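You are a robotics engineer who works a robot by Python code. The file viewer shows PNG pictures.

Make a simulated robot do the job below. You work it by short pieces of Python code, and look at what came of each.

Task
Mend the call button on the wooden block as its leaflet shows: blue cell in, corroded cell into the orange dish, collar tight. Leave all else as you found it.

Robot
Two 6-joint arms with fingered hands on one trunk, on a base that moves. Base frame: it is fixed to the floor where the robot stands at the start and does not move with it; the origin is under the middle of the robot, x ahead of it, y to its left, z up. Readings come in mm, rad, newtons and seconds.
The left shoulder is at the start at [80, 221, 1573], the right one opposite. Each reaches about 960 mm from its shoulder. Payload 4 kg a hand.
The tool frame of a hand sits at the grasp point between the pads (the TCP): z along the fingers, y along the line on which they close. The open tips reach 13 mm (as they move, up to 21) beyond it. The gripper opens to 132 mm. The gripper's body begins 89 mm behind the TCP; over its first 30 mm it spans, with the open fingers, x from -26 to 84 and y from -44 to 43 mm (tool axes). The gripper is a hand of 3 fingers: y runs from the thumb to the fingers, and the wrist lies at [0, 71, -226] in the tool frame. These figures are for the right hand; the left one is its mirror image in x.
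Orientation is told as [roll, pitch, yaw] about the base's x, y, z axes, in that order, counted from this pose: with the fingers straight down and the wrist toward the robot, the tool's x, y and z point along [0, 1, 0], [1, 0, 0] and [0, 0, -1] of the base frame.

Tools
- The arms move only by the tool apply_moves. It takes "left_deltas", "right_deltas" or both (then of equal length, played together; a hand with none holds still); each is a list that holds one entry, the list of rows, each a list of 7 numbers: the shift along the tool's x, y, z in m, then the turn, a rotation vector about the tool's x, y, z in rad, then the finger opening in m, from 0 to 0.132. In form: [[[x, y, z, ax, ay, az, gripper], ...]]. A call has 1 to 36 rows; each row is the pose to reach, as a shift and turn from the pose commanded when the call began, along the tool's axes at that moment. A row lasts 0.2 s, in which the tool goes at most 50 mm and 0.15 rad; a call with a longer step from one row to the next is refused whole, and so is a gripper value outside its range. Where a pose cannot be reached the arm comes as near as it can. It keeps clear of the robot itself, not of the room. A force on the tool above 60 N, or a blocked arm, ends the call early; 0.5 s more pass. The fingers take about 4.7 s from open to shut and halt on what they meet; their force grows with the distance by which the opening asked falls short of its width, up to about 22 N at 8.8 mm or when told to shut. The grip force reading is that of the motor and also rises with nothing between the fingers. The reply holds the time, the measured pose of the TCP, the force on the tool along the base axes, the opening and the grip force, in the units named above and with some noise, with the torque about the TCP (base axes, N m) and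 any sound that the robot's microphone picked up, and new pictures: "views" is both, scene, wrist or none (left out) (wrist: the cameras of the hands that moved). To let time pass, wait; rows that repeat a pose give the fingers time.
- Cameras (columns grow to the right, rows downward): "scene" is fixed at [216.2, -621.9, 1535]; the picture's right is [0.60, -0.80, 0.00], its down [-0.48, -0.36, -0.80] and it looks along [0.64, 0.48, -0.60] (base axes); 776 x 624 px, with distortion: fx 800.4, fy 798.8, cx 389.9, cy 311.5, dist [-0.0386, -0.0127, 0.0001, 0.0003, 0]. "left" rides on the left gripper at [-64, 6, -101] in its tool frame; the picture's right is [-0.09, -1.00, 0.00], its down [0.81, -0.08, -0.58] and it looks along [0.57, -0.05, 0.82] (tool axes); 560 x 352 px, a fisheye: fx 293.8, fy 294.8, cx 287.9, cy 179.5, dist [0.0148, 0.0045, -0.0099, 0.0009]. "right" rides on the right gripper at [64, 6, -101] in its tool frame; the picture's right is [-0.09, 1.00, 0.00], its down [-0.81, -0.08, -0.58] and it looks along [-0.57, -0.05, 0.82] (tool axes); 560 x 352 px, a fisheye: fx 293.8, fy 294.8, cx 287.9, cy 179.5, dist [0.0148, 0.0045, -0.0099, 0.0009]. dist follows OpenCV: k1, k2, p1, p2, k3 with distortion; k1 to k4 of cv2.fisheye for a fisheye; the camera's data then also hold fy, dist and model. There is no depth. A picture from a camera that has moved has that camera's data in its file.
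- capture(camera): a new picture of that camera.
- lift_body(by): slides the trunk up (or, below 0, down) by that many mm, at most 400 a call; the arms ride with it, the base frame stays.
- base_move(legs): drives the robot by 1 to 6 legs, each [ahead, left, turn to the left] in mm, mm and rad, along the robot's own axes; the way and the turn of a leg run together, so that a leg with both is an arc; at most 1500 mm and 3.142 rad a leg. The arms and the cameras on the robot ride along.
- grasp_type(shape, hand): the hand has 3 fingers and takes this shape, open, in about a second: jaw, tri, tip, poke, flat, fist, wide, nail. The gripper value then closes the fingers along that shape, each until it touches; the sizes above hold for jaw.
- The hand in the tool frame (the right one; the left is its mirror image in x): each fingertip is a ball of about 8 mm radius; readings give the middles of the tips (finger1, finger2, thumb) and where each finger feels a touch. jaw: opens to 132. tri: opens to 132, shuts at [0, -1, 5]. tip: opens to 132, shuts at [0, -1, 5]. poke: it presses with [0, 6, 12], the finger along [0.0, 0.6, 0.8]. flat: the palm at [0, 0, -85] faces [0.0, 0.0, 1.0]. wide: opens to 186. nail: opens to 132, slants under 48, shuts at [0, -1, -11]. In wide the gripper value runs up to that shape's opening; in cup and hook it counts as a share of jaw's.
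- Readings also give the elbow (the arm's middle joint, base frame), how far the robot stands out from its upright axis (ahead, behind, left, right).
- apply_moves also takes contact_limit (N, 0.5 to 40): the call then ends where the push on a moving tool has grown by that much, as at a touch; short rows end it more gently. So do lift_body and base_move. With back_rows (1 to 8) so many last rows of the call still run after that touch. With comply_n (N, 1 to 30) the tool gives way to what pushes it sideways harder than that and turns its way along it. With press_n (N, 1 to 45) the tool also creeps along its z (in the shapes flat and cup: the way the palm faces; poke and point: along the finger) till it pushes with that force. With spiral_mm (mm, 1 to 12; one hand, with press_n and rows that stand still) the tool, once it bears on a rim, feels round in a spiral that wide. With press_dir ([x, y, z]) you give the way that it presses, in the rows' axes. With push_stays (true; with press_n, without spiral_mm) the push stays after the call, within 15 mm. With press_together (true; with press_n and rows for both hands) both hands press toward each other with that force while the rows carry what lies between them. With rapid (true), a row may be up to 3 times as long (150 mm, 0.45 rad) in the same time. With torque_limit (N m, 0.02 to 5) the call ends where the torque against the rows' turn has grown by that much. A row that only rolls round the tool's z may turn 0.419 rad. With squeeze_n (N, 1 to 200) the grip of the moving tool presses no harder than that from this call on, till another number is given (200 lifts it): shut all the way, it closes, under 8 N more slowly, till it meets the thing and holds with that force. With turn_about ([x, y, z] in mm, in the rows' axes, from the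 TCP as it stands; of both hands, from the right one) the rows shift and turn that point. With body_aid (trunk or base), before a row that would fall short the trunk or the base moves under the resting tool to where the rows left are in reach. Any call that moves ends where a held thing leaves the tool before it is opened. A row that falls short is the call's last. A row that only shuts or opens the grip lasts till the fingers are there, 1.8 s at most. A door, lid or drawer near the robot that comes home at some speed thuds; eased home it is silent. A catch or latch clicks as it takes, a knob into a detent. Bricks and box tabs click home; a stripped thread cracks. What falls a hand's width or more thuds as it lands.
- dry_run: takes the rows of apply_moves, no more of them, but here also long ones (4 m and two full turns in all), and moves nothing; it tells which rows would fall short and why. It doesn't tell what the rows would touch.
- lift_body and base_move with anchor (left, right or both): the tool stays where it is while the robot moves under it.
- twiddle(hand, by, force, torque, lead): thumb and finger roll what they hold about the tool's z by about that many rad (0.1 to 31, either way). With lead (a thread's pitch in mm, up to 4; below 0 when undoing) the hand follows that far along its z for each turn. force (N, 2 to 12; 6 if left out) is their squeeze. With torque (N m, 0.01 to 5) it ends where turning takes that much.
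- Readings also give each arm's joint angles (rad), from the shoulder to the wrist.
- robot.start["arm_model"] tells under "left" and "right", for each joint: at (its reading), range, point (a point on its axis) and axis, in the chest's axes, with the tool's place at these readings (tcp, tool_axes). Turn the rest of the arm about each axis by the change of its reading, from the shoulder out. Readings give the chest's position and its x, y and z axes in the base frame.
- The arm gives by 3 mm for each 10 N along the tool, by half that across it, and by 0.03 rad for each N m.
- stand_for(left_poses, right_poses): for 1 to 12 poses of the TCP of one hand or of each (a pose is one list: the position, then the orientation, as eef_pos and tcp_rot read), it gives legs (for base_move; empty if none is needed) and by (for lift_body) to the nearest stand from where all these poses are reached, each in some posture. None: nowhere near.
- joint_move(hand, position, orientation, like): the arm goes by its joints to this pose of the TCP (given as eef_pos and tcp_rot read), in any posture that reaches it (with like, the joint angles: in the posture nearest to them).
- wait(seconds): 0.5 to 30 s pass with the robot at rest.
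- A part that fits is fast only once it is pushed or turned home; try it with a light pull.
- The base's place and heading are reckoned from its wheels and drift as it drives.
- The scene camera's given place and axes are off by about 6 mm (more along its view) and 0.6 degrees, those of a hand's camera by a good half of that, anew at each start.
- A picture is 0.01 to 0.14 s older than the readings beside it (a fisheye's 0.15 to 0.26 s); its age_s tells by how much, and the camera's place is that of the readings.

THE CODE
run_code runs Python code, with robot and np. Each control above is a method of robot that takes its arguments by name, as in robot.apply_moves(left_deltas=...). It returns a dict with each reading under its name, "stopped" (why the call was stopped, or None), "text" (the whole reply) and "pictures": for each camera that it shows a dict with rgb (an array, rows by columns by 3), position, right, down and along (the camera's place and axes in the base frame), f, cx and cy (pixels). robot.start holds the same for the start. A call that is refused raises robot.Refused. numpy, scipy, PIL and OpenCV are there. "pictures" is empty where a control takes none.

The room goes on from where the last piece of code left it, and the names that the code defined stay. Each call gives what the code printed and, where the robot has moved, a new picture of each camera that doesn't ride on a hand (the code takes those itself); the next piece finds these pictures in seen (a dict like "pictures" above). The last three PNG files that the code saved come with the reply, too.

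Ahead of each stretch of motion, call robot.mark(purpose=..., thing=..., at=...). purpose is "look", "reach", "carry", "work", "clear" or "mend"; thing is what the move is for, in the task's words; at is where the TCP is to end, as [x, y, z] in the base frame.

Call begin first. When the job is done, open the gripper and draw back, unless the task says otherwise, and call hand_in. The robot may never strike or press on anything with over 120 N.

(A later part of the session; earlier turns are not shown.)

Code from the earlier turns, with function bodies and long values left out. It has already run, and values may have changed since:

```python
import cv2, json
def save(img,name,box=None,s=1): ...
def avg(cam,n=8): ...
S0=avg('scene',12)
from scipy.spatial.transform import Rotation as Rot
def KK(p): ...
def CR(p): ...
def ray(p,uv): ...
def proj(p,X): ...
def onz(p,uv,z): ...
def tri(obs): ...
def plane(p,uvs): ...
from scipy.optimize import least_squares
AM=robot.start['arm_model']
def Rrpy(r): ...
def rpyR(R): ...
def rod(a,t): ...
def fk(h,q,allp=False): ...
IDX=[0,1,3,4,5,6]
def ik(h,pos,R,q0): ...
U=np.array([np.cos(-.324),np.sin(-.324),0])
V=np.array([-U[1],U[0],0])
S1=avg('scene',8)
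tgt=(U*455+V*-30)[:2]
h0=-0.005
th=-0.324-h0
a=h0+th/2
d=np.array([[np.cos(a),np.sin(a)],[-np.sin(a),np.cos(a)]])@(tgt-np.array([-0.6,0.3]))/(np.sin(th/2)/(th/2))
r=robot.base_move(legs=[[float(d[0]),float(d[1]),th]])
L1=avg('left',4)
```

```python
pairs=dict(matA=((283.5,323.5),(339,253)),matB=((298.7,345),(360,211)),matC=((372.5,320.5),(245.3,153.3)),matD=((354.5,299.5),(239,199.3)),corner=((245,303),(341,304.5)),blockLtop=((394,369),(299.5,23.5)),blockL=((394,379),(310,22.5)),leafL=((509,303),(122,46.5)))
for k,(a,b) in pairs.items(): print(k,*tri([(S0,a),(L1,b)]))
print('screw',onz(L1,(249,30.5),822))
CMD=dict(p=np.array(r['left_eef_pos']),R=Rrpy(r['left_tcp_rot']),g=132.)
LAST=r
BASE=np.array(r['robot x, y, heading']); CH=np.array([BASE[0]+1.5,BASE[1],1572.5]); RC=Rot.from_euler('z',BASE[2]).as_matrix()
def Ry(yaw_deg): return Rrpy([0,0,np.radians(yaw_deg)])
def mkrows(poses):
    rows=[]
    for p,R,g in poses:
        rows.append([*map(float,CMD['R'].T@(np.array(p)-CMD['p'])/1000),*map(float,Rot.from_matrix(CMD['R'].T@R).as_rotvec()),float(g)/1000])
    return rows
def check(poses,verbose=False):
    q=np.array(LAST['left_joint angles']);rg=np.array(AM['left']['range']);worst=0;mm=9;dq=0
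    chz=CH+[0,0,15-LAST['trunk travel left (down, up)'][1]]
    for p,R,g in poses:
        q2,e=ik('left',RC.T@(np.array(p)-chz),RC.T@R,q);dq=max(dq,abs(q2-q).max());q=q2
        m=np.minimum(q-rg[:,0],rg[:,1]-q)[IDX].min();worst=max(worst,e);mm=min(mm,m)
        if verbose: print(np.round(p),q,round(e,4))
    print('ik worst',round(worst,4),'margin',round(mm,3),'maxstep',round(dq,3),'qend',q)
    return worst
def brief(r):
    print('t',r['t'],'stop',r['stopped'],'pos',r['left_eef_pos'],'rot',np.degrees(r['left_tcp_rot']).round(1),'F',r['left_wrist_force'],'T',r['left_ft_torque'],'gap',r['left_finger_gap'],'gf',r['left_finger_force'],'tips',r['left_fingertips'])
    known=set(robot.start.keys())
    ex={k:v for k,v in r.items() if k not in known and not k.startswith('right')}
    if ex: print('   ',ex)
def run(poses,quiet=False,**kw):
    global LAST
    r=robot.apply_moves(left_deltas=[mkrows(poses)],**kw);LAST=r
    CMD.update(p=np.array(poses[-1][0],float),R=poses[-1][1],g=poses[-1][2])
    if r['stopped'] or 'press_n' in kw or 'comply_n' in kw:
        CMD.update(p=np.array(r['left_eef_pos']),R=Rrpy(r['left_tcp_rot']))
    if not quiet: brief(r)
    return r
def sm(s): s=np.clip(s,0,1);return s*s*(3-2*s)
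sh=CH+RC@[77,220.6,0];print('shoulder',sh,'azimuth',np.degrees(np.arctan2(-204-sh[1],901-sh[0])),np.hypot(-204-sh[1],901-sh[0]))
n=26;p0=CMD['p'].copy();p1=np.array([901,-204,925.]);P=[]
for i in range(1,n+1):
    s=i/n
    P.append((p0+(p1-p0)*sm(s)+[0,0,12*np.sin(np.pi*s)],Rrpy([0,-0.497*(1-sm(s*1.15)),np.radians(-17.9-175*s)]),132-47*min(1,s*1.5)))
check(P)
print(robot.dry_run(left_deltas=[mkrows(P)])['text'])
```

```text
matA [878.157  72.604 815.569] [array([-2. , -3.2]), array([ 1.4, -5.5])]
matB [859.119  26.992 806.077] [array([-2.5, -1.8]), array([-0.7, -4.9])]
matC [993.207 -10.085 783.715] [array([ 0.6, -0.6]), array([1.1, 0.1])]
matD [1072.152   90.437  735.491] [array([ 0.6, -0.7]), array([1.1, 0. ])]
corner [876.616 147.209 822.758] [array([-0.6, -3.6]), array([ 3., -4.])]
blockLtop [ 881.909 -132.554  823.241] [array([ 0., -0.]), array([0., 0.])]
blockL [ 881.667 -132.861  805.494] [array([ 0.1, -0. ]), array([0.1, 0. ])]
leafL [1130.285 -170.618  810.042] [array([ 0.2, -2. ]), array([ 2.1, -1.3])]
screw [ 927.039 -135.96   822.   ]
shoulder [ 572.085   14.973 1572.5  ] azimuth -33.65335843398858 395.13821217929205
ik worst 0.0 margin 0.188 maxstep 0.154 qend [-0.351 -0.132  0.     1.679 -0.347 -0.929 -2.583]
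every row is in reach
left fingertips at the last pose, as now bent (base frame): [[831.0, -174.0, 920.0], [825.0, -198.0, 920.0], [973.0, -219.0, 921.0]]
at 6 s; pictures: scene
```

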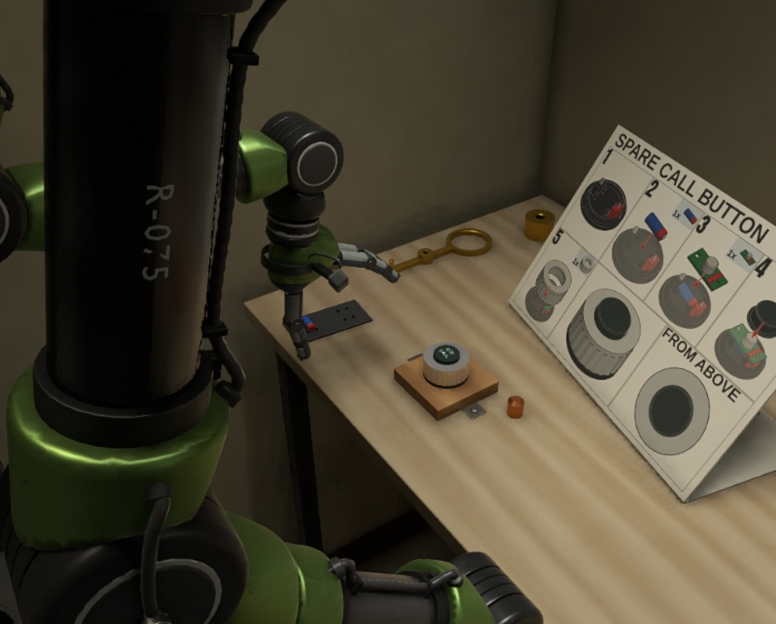

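```python
def shot(n=4):
    rs=[robot.capture(camera='left') for i in range(n+1)][1:]
    ps=[x['pictures']['left'] for x in rs]
    q=dict(ps[-1]); q['rgb']=np.mean([x['rgb'].astype(float) for x in ps],0).round().astype(np.uint8)
    for k in ['position','right','down','along']: q[k]=np.mean([x[k] for x in ps],0)
    q['spread']=np.std([x['position'] for x in ps],0)
    src=rs if 'left_eef_pos' in rs[0] else [LAST]
    q['tcp']=np.mean([x['left_eef_pos'] for x in src],0);q['R']=Rot.from_matrix([Rrpy(x['left_tcp_rot']) for x in src]).mean().as_matrix()
    q['cp']=CMD['p'].copy();q['cR']=CMD['R'].copy();q['tips']=np.array(LAST['left_fingertips'])
    return q
robot.mark(purpose='reach',thing='collar',at=[901,-204,860])
r=run(P[:14]); L2=shot()
r=run(P[14:]); L3=shot()
print(L2['spread'],L3['spread'],L3['tcp'],L3['cp'])
print(robot.capture(camera='left').keys())
save(L2['rgb'],'a.png',None,2);save(L3['rgb'],'b.png',None,2)
```

```text
t 9.9 stop None pos [875.9, -144.0, 937.1] rot [  -0.1   -9.1 -112. ] F [0.9, 0.6, 0.3] T [0.02, 0.02, -0.02] gap 93.2 gf 0.1 tips [[-12.3, 54.9, 5.2], [11.2, 55.1, 5.5], [-0.3, -56.3, 4.7]]
    {"left joints allow a turn about the tool's z of": [1.396, -0.524]}
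t 12.9 stop None pos [901.6, -202.6, 925.5] rot [ -0.1   0.1 167.2] F [-0.3, 0.5, -0.2] T [-0.01, 0.0, 0.01] gap 84.5 gf 0.1 tips [[-12.2, 50.3, 4.4], [12.1, 50.0, 5.1], [0.3, -50.6, 3.7]]
    {"left joints allow a turn about the tool's z of": [0.175, -1.92]}
[0. 0. 0.] [0. 0. 0.] [ 901.6 -202.6  925.5] [ 901. -204.  925.]
dict_keys(['stopped', 'text', 'taken', 'pictures'])
at 13 s; pictures: scene, a.png, b.png
```

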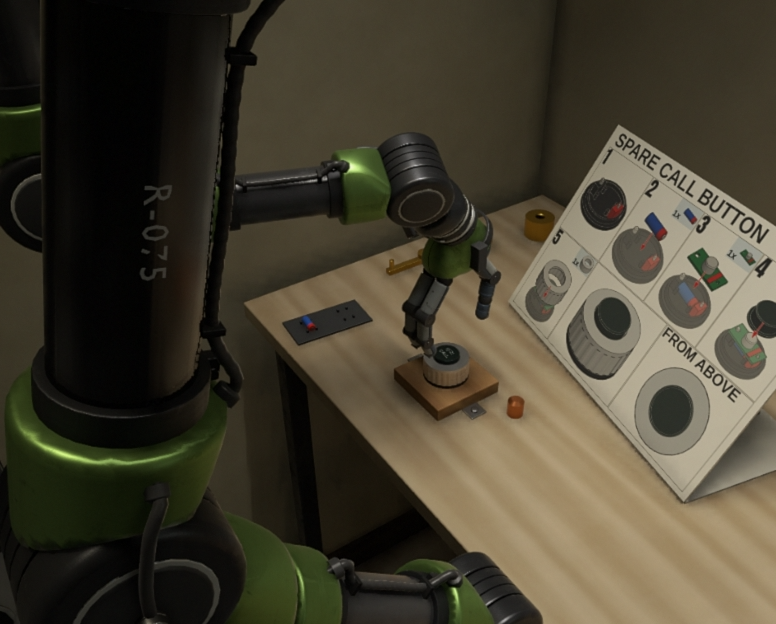

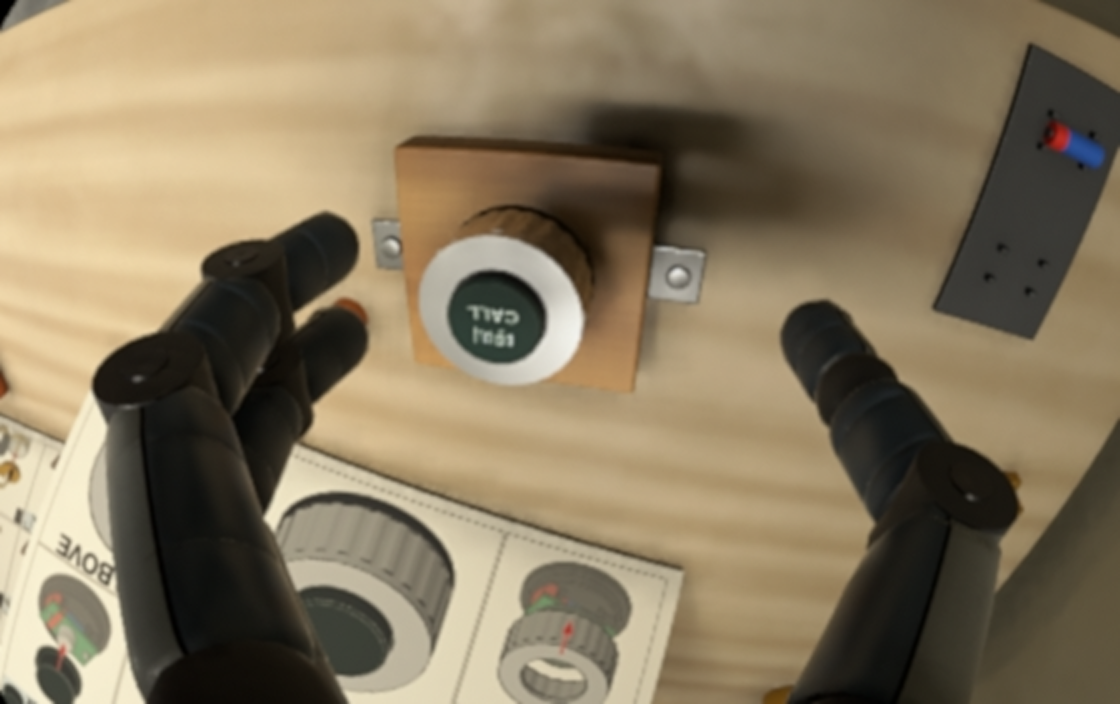

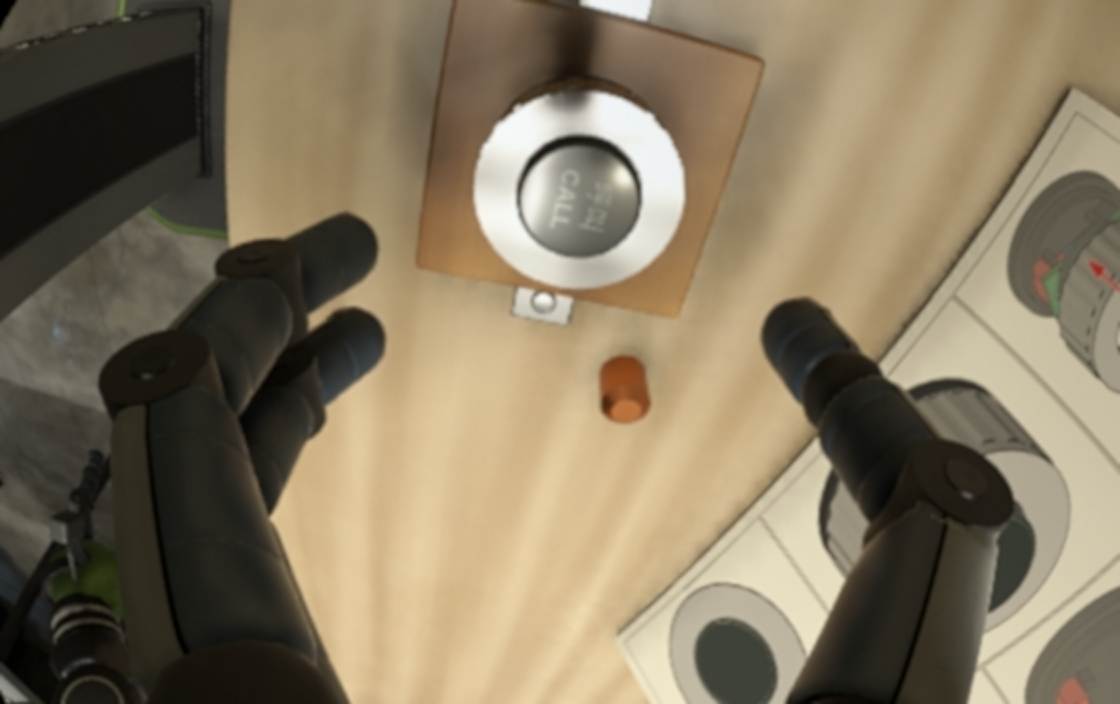

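```python
print(onz(L2,[(0,185),(3,193),(0,198)],825), onz(L2,[(0,206),(32,221)],819))
print(LAST['text'])
save(L2['rgb'],'a.png',(0,150,100,300),6)
R1=avg('right',4);save(R1['rgb'],'b.png',None,2)
def topview(p,z,c,half,s,yaw=-18.56):
    # picture up = direction yaw, left = yaw+90
    n=int(2*half*s);a=(np.arange(n)+.5)/s-half
    u=np.array([np.cos(np.radians(yaw)),np.sin(np.radians(yaw)),0]);v=np.array([-u[1],u[0],0])
    X=np.array([c[0],c[1],z])-a[:,None,None]*u-a[None,:,None]*v
    uv=proj(p,X.reshape(-1,3)).reshape(n,n,2).astype(np.float32)
    bad=((X-p['position'])@p['along'])<=0;uv[bad]=-10
    return cv2.remap(p['rgb'],uv[...,0],uv[...,1],cv2.INTER_CUBIC)
save(np.hstack([topview(p,819,(850,-600),900,0.4) for p in (L2,L3)]),'c.png')
```

```text
[[ 861.446 -741.626  825.   ]
 [ 878.642 -752.765  825.   ]
 [ 885.683 -790.619  825.   ]] [[ 904.617 -845.551  819.   ]
 [ 955.786 -714.512  819.   ]]
t: 12.9
left_eef_pos: [901.6, -202.6, 925.5]
left_tcp_rot: [-0.002, 0.001, 2.919]
left_wrist_force: [-0.3, 0.5, -0.2]
left_ft_torque: [-0.01, 0.0, 0.01]
left_finger_gap: 84.5
left_finger_force: 0.1
left_shape: jaw
left_fingertips: [[-12.2, 50.3, 4.4], [12.1, 50.0, 5.1], [0.3, -50.6, 3.7]]
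left_joint angles: [-0.347, -0.127, 0.0, 1.677, -0.349, -0.93, -2.585]
left_elbow: [559.8, 21.8, 1195.2]
right_eef_pos: [489.2, -432.1, 734.9]
right_tcp_rot: [0.002, 0.004, -0.313]
right_wrist_force: [-0.2, 0.1, -0.3]
right_ft_torque: [-0.01, 0.0, 0.01]
right_finger_gap: 132.0
right_finger_force: 0.2
right_shape: jaw
right_fingertips: [[11.8, 74.5, 5.4], [-11.5, 73.9, 4.8], [0.2, -75.1, 4.2]]
right_joint angles: [0.072, -0.382, 0.0, 1.25, -0.045, -1.566, -0.056]
right_elbow: [339.8, -363.6, 1211.9]
left joints allow a turn about the tool's z of: [0.175, -1.92]
trunk travel left (down, up): [-825.0, 15.0]
robot x, y, heading: [429.4, -171.2, -0.313]
stands out: [539.0, 290.0, 312.0, 298.0]
chest position: [427.1, -170.3, 1572.5]
chest axes: [[0.9516, -0.3072, -0.0008], [0.3072, 0.9516, 0.0001], [0.0007, -0.0004, 1.0]]
at 13 s; pictures: a.png, b.png, c.png
```

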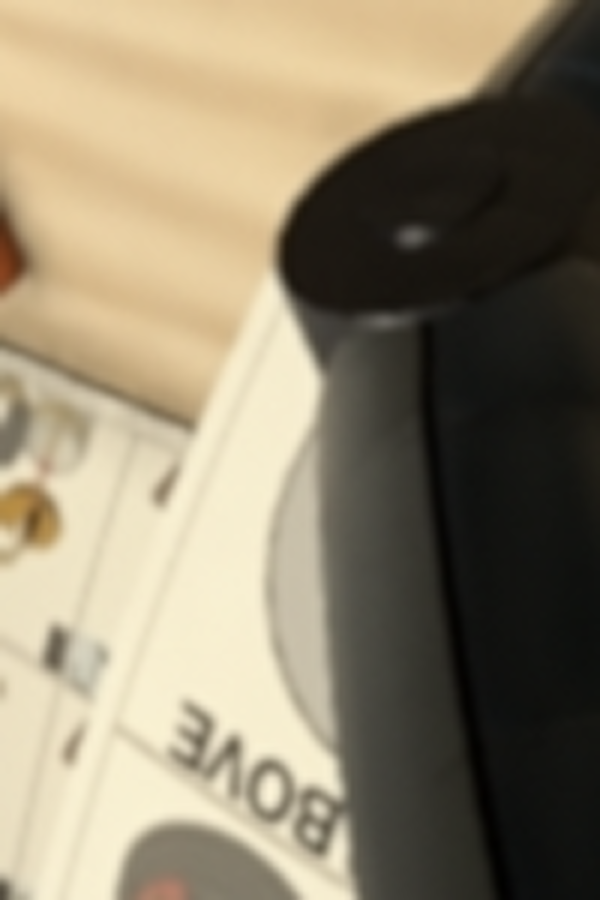

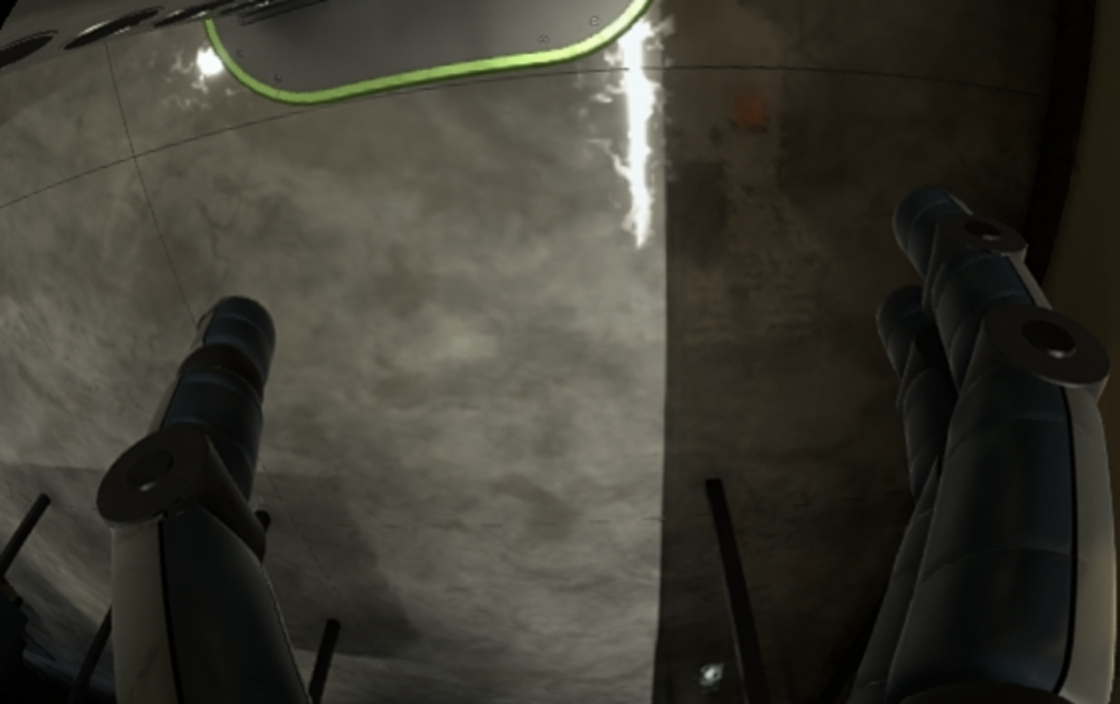

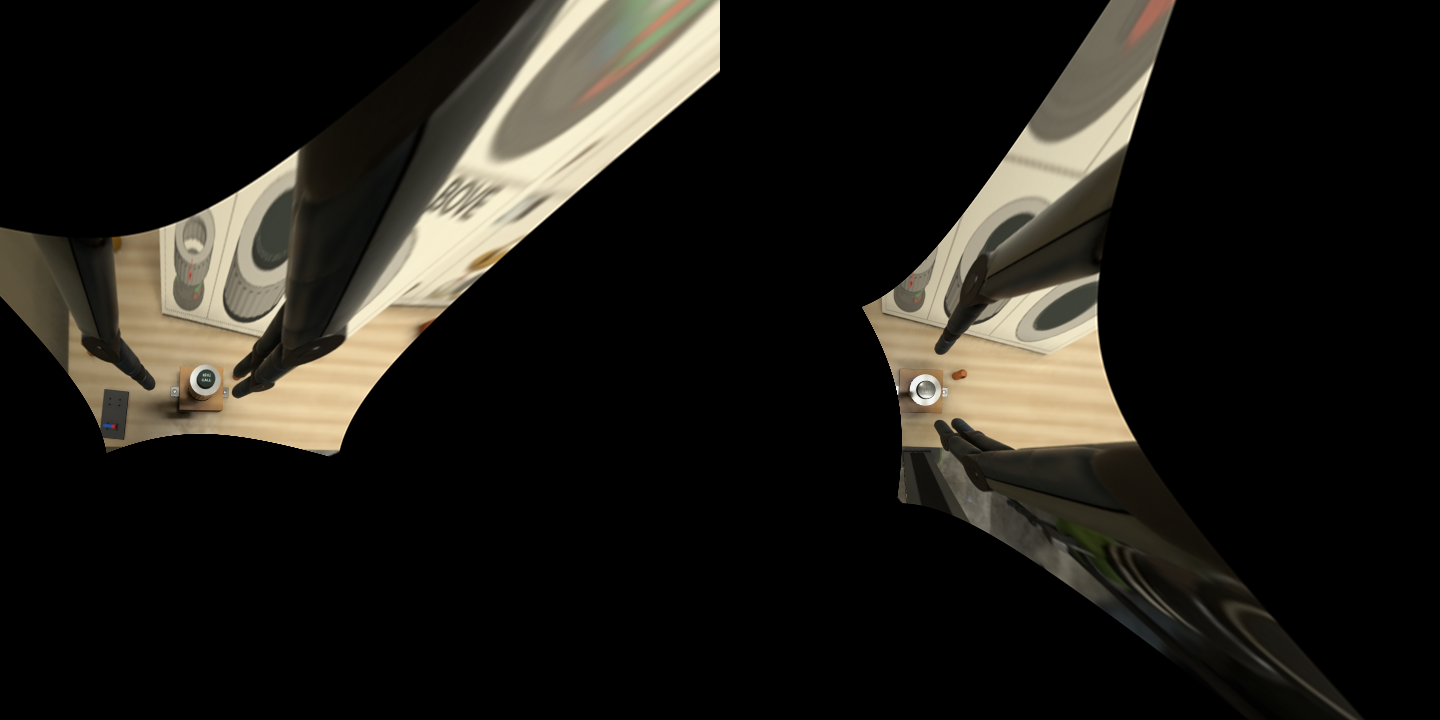

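```python
from scipy.ndimage import map_coordinates, gaussian_filter1d
def edgepts(p,uv,nrm,w=4,sign=0,minmag=3,ch=None):
    im=p['rgb'].astype(float);out=[]
    t=np.arange(-w,w+.01,.2)
    for a,n in zip(uv,nrm):
        xy=a+t[:,None]*n
        if xy.min()<1 or xy[:,0].max()>im.shape[1]-2 or xy[:,1].max()>im.shape[0]-2: continue
        pr=np.stack([map_coordinates(im[...,c],[xy[:,1],xy[:,0]],order=1) for c in range(3)],1)
        g=gaussian_filter1d(pr,3,axis=0,order=1,mode='nearest')*5
        m=(g@np.array(ch) if ch is not None else np.linalg.norm(g,axis=1)/1.73 if sign==0 else sign*g.mean(1))
        i=m.argmax()
        if 0<i<len(t)-1 and m[i]>minmag:
            dd=(m[i-1]-m[i+1])/(2*(m[i-1]-2*m[i]+m[i+1]));out.append(a+(t[i]+dd*.2)*n)
    return np.array(out)
def circ(c,r,a0=0,a1=360,n=72):
    a=np.radians(np.linspace(a0,a1,n,endpoint=(a1-a0)<360));return np.array(c)+r*np.c_[np.cos(a),np.sin(a),0*a]
def circ_edges(p,c,r,a0=0,a1=360,n=72,**kw):
    uv=proj(p,circ(c,r,a0,a1,n));u2=proj(p,circ(c,r+.5,a0,a1,n));nr=u2-uv;nr/=np.linalg.norm(nr,axis=1)[:,None]
    return edgepts(p,uv,nr,**kw)
def fitc(p,uv,z):
    X=onz(p,uv,z)[:,:2];s=least_squares(lambda x:np.linalg.norm(X-x[:2],axis=1)-x[2],[*X.mean(0),np.linalg.norm(X-X.mean(0),axis=1).mean()],loss='soft_l1',f_scale=.2)
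    return s.x,np.median(abs(s.fun))
def overlay(p,box,s,sets=(),gam=1):
    im=p['rgb'][box[1]:box[3],box[0]:box[2]]
    im=cv2.resize((255*(im/255.)**gam).astype(np.uint8),None,fx=s,fy=s,interpolation=cv2.INTER_CUBIC)
    cols=[(255,0,0),(0,255,0),(0,160,255),(255,255,0),(255,0,255),(0,255,255)]
    for k,uv in enumerate(sets):
        for a in np.atleast_2d(uv): cv2.circle(im,(int(round((a[0]-box[0]+.5)*s-.5)),int(round((a[1]-box[1]+.5)*s-.5))),2,cols[k%6],-1)
    return im
E={}
for nm,p,pts in [('L2',L2,[(210,150),(250,117.5),(292,158),(255,192)]),('L3',L3,[(237,95),(290,45),(342.5,95),(290,144)])]:
    x,_=fitc(p,pts,868)
    for it in range(2):
        e=circ_edges(p,[x[0],x[1],868],x[2],w=3,ch=[0,0,-1]);x,res=fitc(p,e,868)
    E[nm]=e
    for z in [860,864,868,872]: print(nm,z,*fitc(p,e,z))
save(np.hstack([overlay(L2,(180,55,360,205),4,[E['L2']]),overlay(L3,(205,15,385,165),4,[E['L3']])]),'a.png')
for k,(a,b) in dict(c1=((198,74),(208.3,132.5)),c2=((207.3,180),(340,158.5)),c3=((316.3,195.3),(381,31)),scr=((195.3,122.7),(271.3,150.3)),leaf=((341,283.5),(535.5,43.5))).items(): print(k,*tri([(L2,a),(L3,b)]))
def ball(p,c,r=8):
    d=c-p['position'];D=np.linalg.norm(d);d/=D;a=np.cross(d,p['down']);a/=np.linalg.norm(a);b=np.cross(d,a);t=np.linspace(0,2*np.pi,36,endpoint=False)
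    return proj(p,c+r*(np.cos(t)[:,None]*a+np.sin(t)[:,None]*b))
save(overlay(L3,(130,80,450,220),4,[ball(L3,L3['tcp']+L3['R']@t) for t in L3['tips']]),'b.png')
for p in (L2,L3): print(p['R'].T@(p['position']-p['tcp']),(p['R'].T@CR(p)).T.ravel(),p['tcp']-p['cp'])
```

```text
L2 860 [ 905.725 -198.078   31.468] 0.0637651312761136
L2 864 [ 903.819 -196.149   30.765] 0.06238888524605635
L2 868 [ 901.914 -194.22    30.062] 0.06100976593561391
L2 872 [ 900.008 -192.291   29.36 ] 0.059627748393875635
L3 860 [ 903.529 -195.747   31.517] 0.041446700451754026
L3 864 [ 903.691 -194.379   30.761] 0.040509925726258444
L3 868 [ 903.853 -193.01    30.004] 0.03957272587650884
L3 872 [ 904.016 -191.641   29.248] 0.03863507969755098
c1 [ 839.608 -223.606  834.817] [array([ 1.3, -0.2]), array([-0.1,  1.4])]
c2 [ 935.87  -262.667  827.867] [array([ 0.7, -0.2]), array([-0.1,  0.9])]
c3 [ 968.304 -164.623  831.378] [array([-0., -0.]), array([ 0., -0.])]
scr [ 881.414 -254.17   818.115] [array([ 1. , -0.2]), array([-0.1,  1.2])]
leaf [1133.835 -171.774  804.783] [array([-0., -0.]), array([ 0., -0.])]
[ -63.765    7.02  -102.041] [-0.092 -0.996  0.003  0.814 -0.077 -0.575  0.573 -0.05   0.818] [-0.501  2.485 -0.697]
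[ -64.446    5.52  -101.077] [-0.094 -0.996  0.002  0.814 -0.078 -0.575  0.573 -0.052  0.818] [0.6 1.4 0.5]
at 13 s; pictures: a.png, b.png
```

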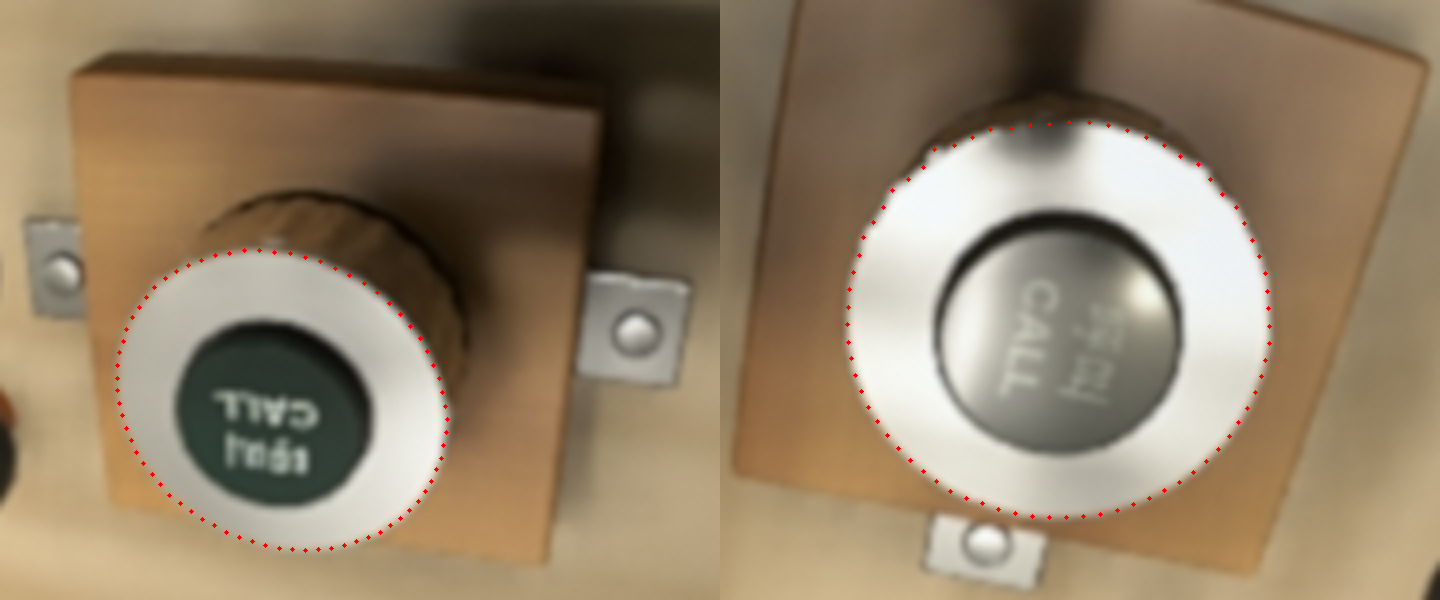

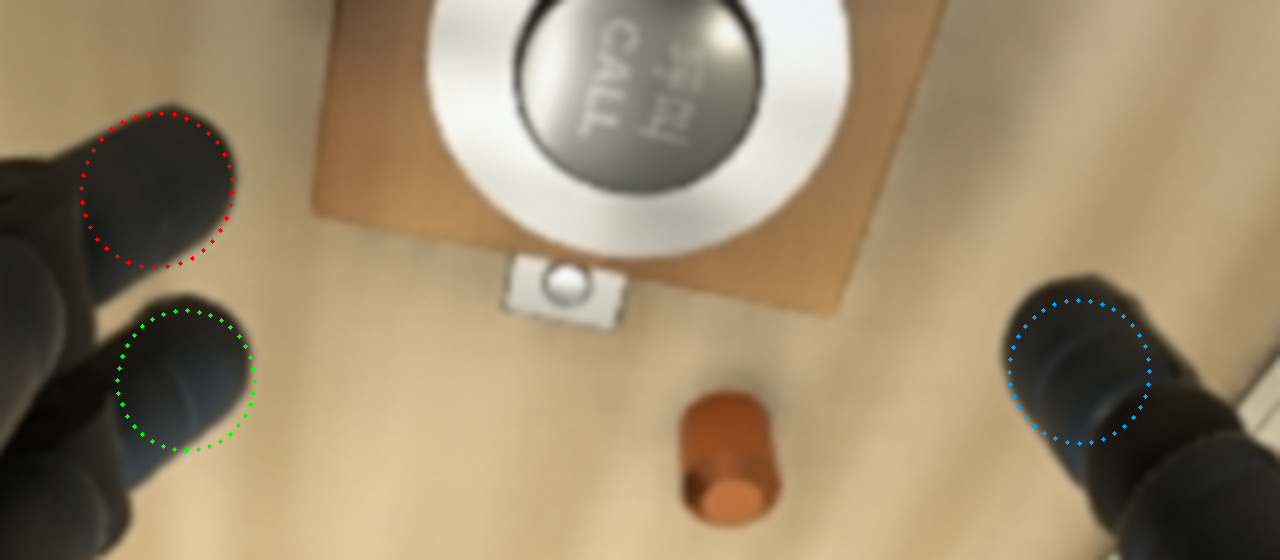

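```python
CT=np.array([-64.1,6.2,-101.4]); CRt=Rot.from_matrix([p['R'].T@CR(p) for p in (L2,L3)]).mean().as_matrix()
def campose(p):
    R=CR(p)@CRt.T;return p['position']-R@CT,R
def sync(p):
    t,R=campose(p);print('sync by',t-CMD['p'],np.degrees(Rot.from_matrix(R@CMD['R'].T).as_rotvec()));CMD.update(p=t,R=R)
def line(p1,R1=None,g=None,n=None,v=25,ease=True):
    p0=CMD['p'];R0=CMD['R'];p1=np.array(p1,float);R1=R0 if R1 is None else R1;g=CMD['g'] if g is None else g
    rv=Rot.from_matrix(R1@R0.T).as_rotvec()
    n=n or int(max(2,np.ceil(np.linalg.norm(p1-p0)/v*1.5),np.ceil(np.linalg.norm(rv)/0.145*1.5)))
    out=[]
    for i in range(1,n+1):
        s=sm(i/n) if ease else i/n
        out.append((p0+(p1-p0)*s,Rot.from_rotvec(rv*s).as_matrix()@R0,g))
    return out
sync(L3)
r=run(line([903.5,-194.5,860],Ry(-196),v=16))
L4=shot();print(campose(L4)[0],L4['R'].T@(L4['position']-L4['tcp']))
e=circ_edges(L4,[903.5,-194.5,866],30.3,w=5,ch=[0,0,-1],minmag=8);E['L4']=e
for z in [862,864,866,868]: print(z,*fitc(L4,e,z))
save(overlay(L4,(130,50,450,280),4,[e]),'a.png')
```

```text
sync by [1.474 1.578 0.174] [ 0.098 -0.118  0.208]
t 14.7 stop None pos [900.7, -194.8, 860.6] rot [  0.1   0.  164. ] F [-0.1, 0.1, 0.6] T [-0.02, 0.03, 0.03] gap 84.6 gf 0.4 tips [[-12.2, 50.3, 4.4], [12.1, 50.0, 5.1], [0.3, -50.6, 3.7]]
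    {"left joints allow a turn about the tool's z of": [0.175, -5.934]}
[ 901.961 -194.067  860.783] [ -64.986    5.579 -101.665]
862 [ 901.638 -196.594   31.813] 0.05828502264997226
864 [ 901.871 -195.279   31.178] 0.057336041974915375
866 [ 902.104 -193.964   30.543] 0.056383438561628196
868 [ 902.337 -192.648   29.908] 0.055427075226871736
at 15 s; pictures: scene, a.png
```

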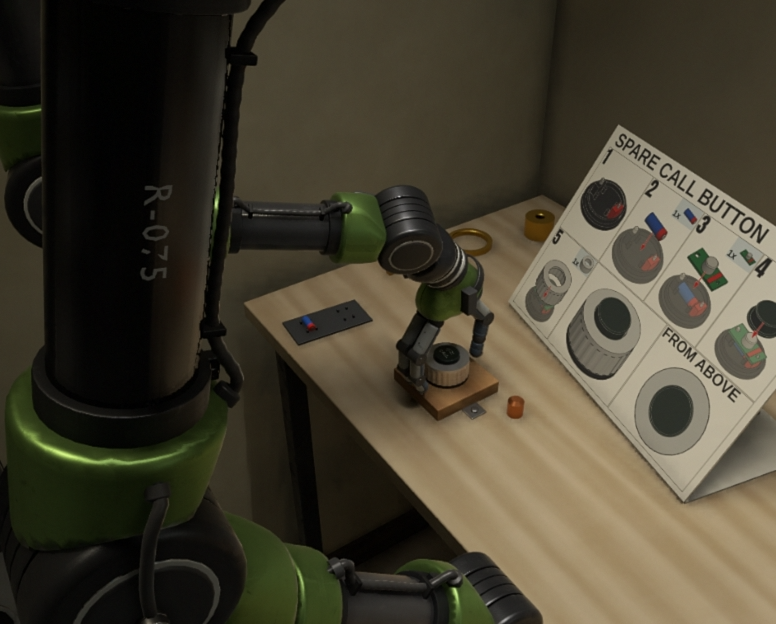

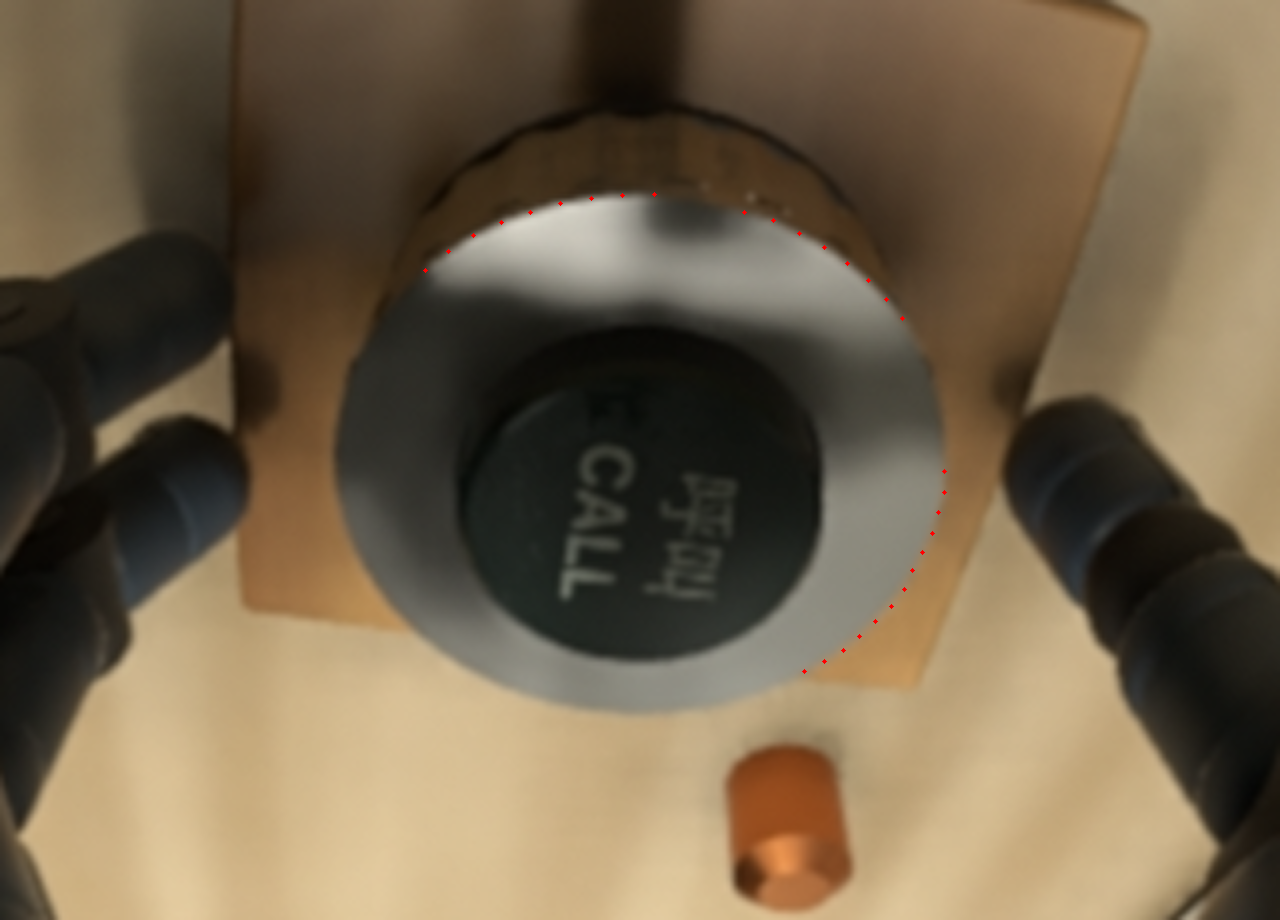

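```python
def hold(g=None,n=3): return [(CMD['p'].copy(),CMD['R'].copy(),CMD['g'] if g is None else g)]*n
LOG=[]
_run=run
def run(poses,quiet=False,**kw):
    r=_run(poses,quiet,**kw);LOG.append((r,CMD['p'].copy(),CMD['R'].copy(),kw))
    if not quiet: print('    meas-cmd',(np.array(r['left_eef_pos'])-poses[-1][0]).round(1),np.degrees(Rot.from_matrix(Rrpy(r['left_tcp_rot'])@poses[-1][1].T).as_rotvec()).round(2),'Ftool',(CMD['R'].T@r['left_wrist_force']).round(1))
    return r
r=run(hold(48,4))
L5=shot()
save(overlay(L5,(130,50,450,280),4),'a.png')
c0=CMD['p'].copy()
P=[(c0+[0,0,2.5*8.2*i/360],Ry(-196+8.2*i),48) for i in range(1,41)]
check(P)
```

```text
t 16.9 stop None pos [901.1, -195.2, 860.6] rot [  0.1  -0.1 164. ] F [0.8, 0.2, -0.6] T [0.05, 0.05, -0.03] gap 51.7 gf 8.8 tips [[-12.0, 34.4, 5.4], [12.2, 32.2, 4.9], [-0.3, -34.5, 4.0]]
    {'left_mean force': [1.37, -0.39, -0.17], 'left_touch': [[-10.7, 29.2, 5.3], [10.8, 26.9, 5.4], [0.3, -29.1, 3.9]], "left joints allow a turn about the tool's z of": [0.175, -5.934]}
    meas-cmd [-2.4 -0.7  0.6] [-0.02  0.13 -0.02] Ftool [-0.4 -0.7  0.6]
ik worst 0.0 margin 0.046 maxstep 0.228 qend [-0.192 -0.108  0.     1.468  0.325 -0.718  2.634]
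at 17 s; pictures: scene, a.png
```

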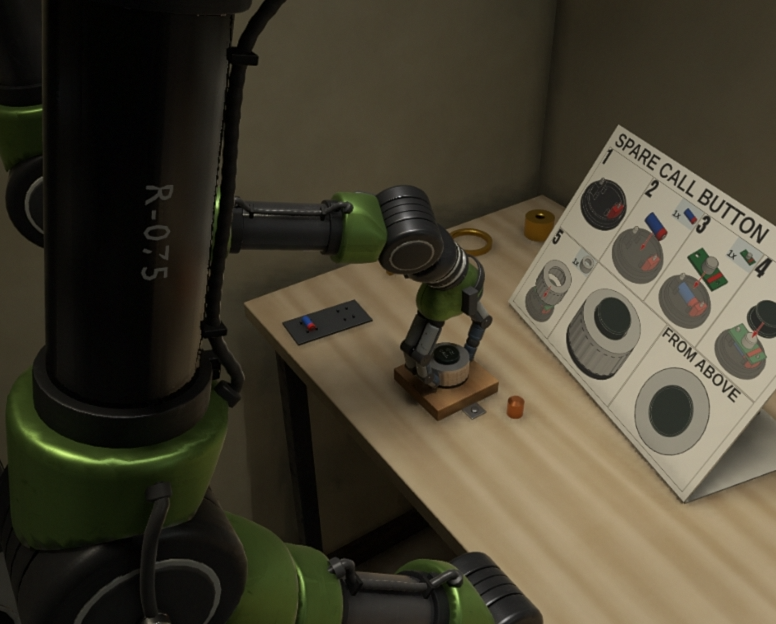

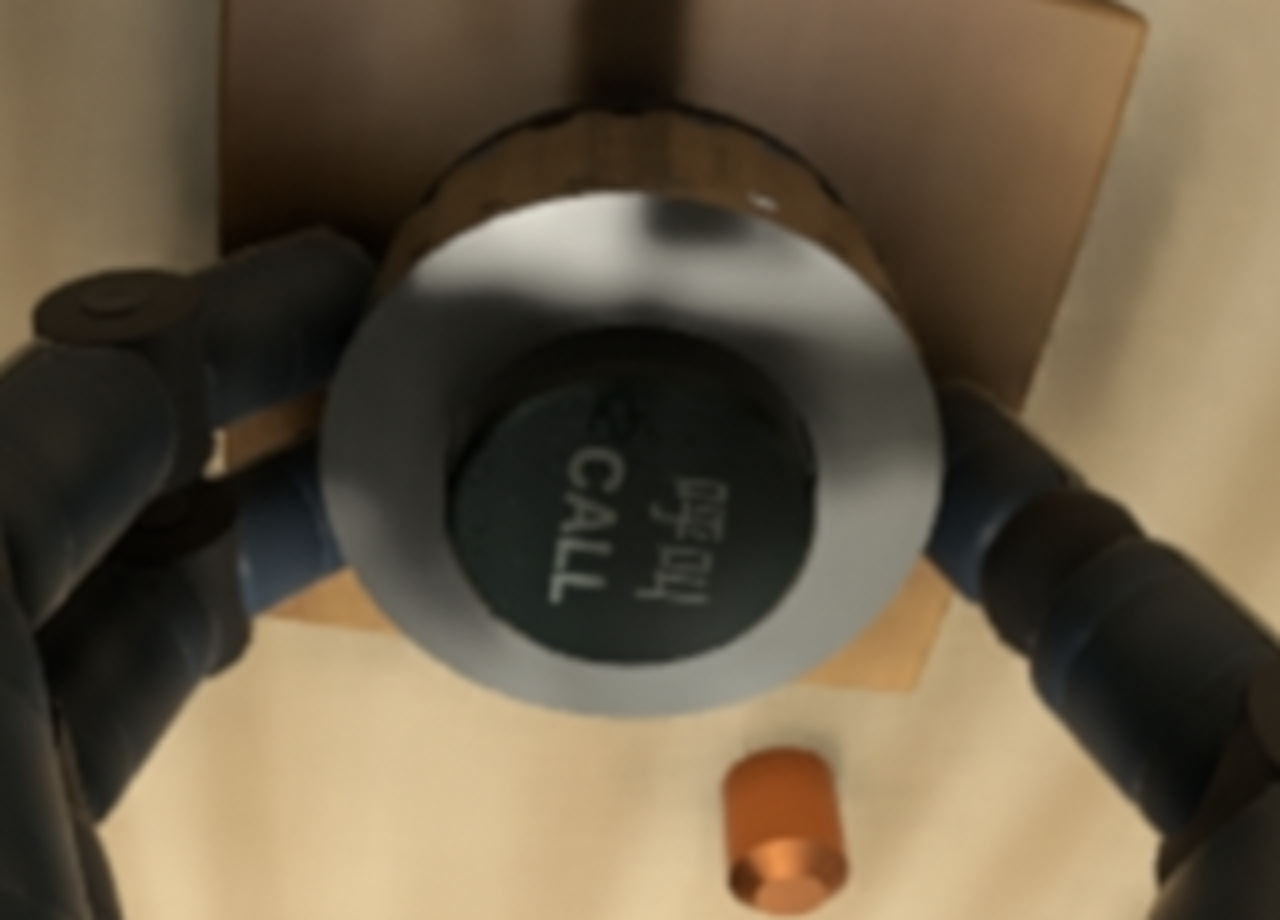

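```python
robot.mark(purpose='work',thing='collar (unscrew)',at=[902,-194,863])
YAW=-196.
def turn(d,lead=2.5,shift=(0,0,0),g=None,step=8.0,tail=0,pre=0,**kw):
    global YAW
    n=int(np.ceil(abs(d)/step));c=CMD['p'].copy();g=CMD['g'] if g is None else g
    P=hold(g,pre)+[(c+np.array(shift)*min(1,2*i/n)+[0,0,lead*d*i/n/360],Ry(YAW+d*i/n),g) for i in range(1,n+1)]
    P+=[P[-1]]*tail
    r=run(P,**kw)
    if r['stopped']:
        y=np.degrees(r['left_tcp_rot'][2]);m=YAW+d/2;YAW=m+(y-m+180)%360-180
    else: YAW+=d
    return r
r=turn(30,g=40,step=4,pre=1,tail=2)
L6=shot()
save(overlay(L6,(130,30,450,280),4),'a.png')
```

```text
t 19.3 stop None pos [902.3, -196.0, 860.5] rot [   0.3   -0.2 -166.2] F [4.5, -1.0, -0.7] T [0.01, 0.0, -0.04] gap 50.8 gf 22.0 tips [[-12.0, 34.4, 5.4], [12.2, 32.2, 4.9], [-0.3, -34.5, 4.0]]
    {'left_mean force': [4.09, -0.84, -0.15], 'left_touch': [[-9.8, 29.6, 4.7], [10.7, 26.0, 5.6], [-0.5, -29.2, 4.2]], "left joints allow a turn about the tool's z of": [0.698, -5.411]}
    meas-cmd [-1.2 -1.5  0.3] [-0.37  0.08 -0.21] Ftool [ 2.1 -4.1  0.7]
at 19 s; pictures: scene, a.png
```

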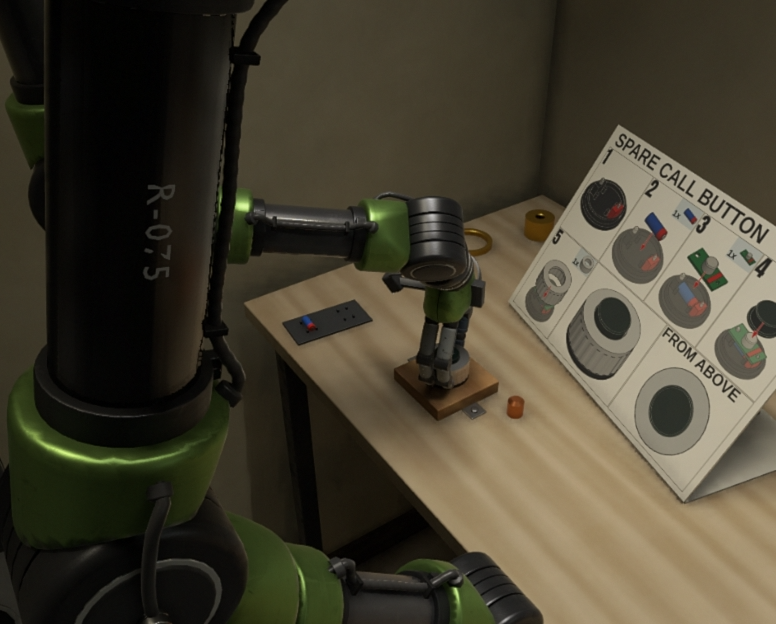

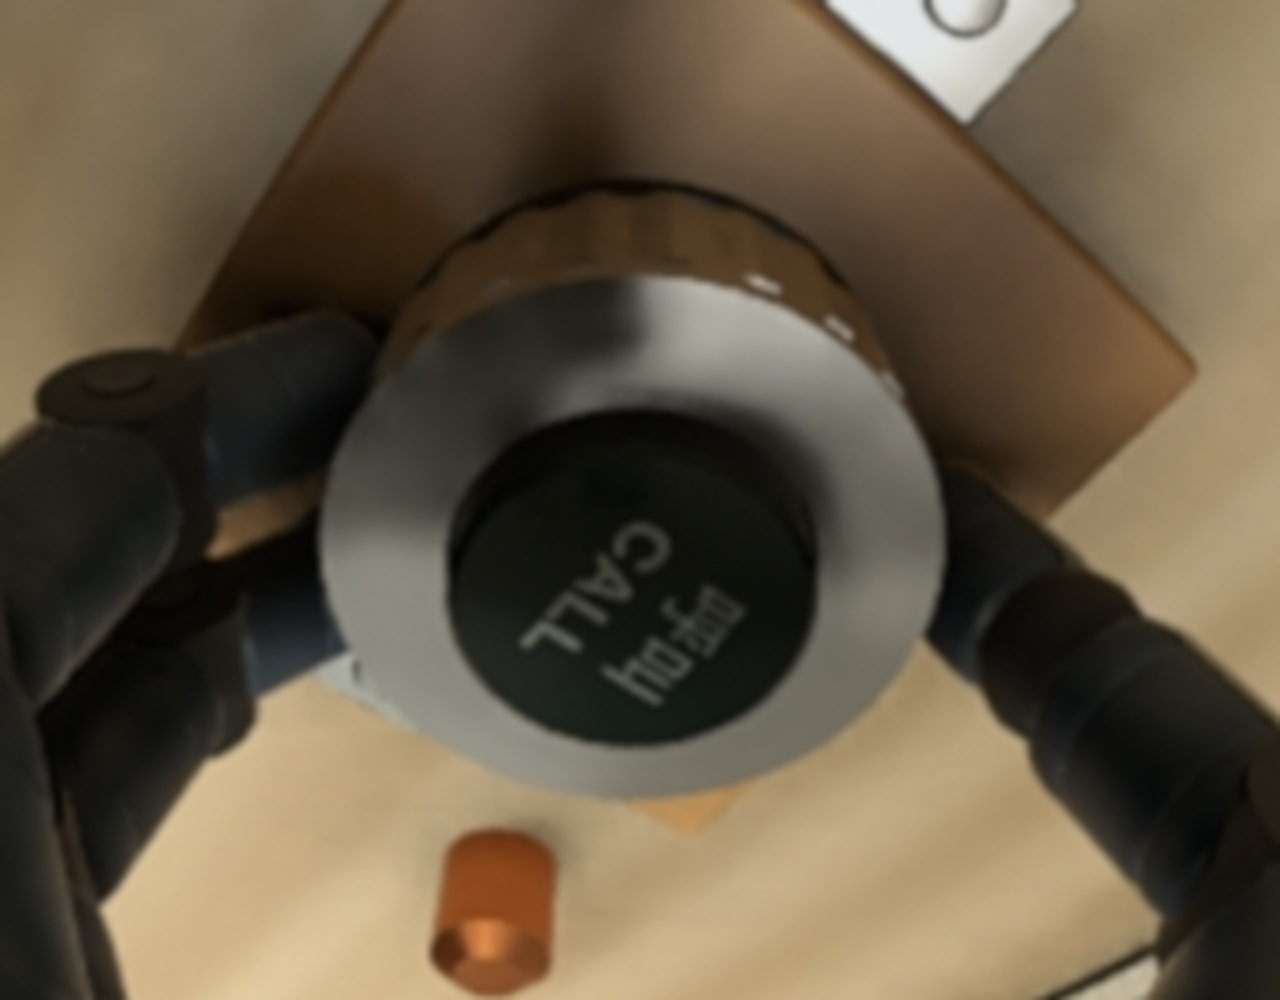

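```python
FD=[]
def rec(r): FD.append((CMD['p'].copy(),CMD['R'].copy(),np.array(r.get('left_mean force',r['left_wrist_force'])),YAW))
FD.append((LOG[-2][1],LOG[-2][2],np.array([1.37,-.39,-.17]),-196));rec(r)
def est(k=5.,FDs=None):
    A=[];b=[]
    for p,R,F,y in (FDs or FD):
        A.append(np.c_[np.eye(2),-R[:2,:2]]);b.append(p[:2]+F[:2]/k)
    A.append(np.c_[np.zeros((2,2)),np.eye(2)*0.08]);b.append([0,0])
    x=np.linalg.lstsq(np.vstack(A),np.concatenate(b),rcond=None)[0];return x[:2],x[2:]
def turn2(d,C,e,lead=2.5,dz=0,g=None,step=8.0,tail=0,pre=0,**kw):
    global YAW
    n=int(np.ceil(abs(d)/step));c=CMD['p'].copy();g=CMD['g'] if g is None else g
    off=c[:2]-(C-CMD['R'][:2,:2]@e);P=hold(g,pre)
    for i in range(1,n+1):
        R=Ry(YAW+d*i/n);w=max(0,1-i/min(n,4))
        P.append((np.r_[C-R[:2,:2]@e+off*w,c[2]+lead*d*i/n/360+dz*(1-w)],R,g))
    P+=[P[-1]]*tail
    r=run(P,**kw)
    if r['stopped']:
        y=np.degrees(r['left_tcp_rot'][2]);m=YAW+d/2;YAW=m+(y-m+180)%360-180
    else: YAW+=d
    return r
SH=[L5,L6]
C,e=est();print(C,e)
r=turn2(75,C,e,tail=2);rec(r);SH.append(shot());C,e=est();print(C,e)
if np.linalg.norm(r['left_mean force'])<10 and not r['stopped']:
    r=turn2(110,C,e,tail=2);rec(r);SH.append(shot());C,e=est();print(C,e)
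save(np.hstack([overlay(p,(110,0,470,300),2) for p in SH[-2:]]),'a.png')
```

```text
[ 904.206 -193.654] [-1.006 -0.148]
t 22.0 stop None pos [904.0, -192.8, 860.0] rot [  0.1  -0.1 -91. ] F [5.5, 2.6, -0.5] T [-0.07, 0.0, -0.04] gap 50.8 gf 21.7 tips [[-12.0, 34.4, 5.4], [12.2, 32.2, 4.9], [-0.3, -34.5, 4.0]]
    {'left_mean force': [4.01, 2.52, -0.35], 'left_touch': [[-10.4, 29.4, 4.6], [10.0, 26.9, 4.8], [-0.5, -29.4, 3.9]], "left joints allow a turn about the tool's z of": [1.92, -4.014]}
    meas-cmd [-1.2  1.  -0.7] [-0.06 -0.11  0.01] Ftool [ 5.5 -2.7  0.5]
[ 904.355 -193.057] [-1.609 -0.264]
t 25.2 stop None pos [901.5, -190.2, 859.5] rot [ 0.1  0.1 19. ] F [0.7, 2.1, -0.7] T [0.07, -0.09, -0.04] gap 50.8 gf 22.3 tips [[-12.0, 34.4, 5.4], [12.2, 32.2, 4.9], [-0.3, -34.5, 4.0]]
    {'left_mean force': [-0.81, 2.86, -0.92], 'left_touch': [[-10.3, 28.9, 4.5], [9.6, 27.0, 4.5], [0.0, -28.8, 4.5]], "left joints allow a turn about the tool's z of": [3.84, -2.094]}
    meas-cmd [-2.6  1.2 -2. ] [ 0.07  0.15 -0.04] Ftool [1.8 1.3 0.7]
[ 904.286 -192.858] [-1.818 -0.287]
at 25 s; pictures: scene, a.png
```

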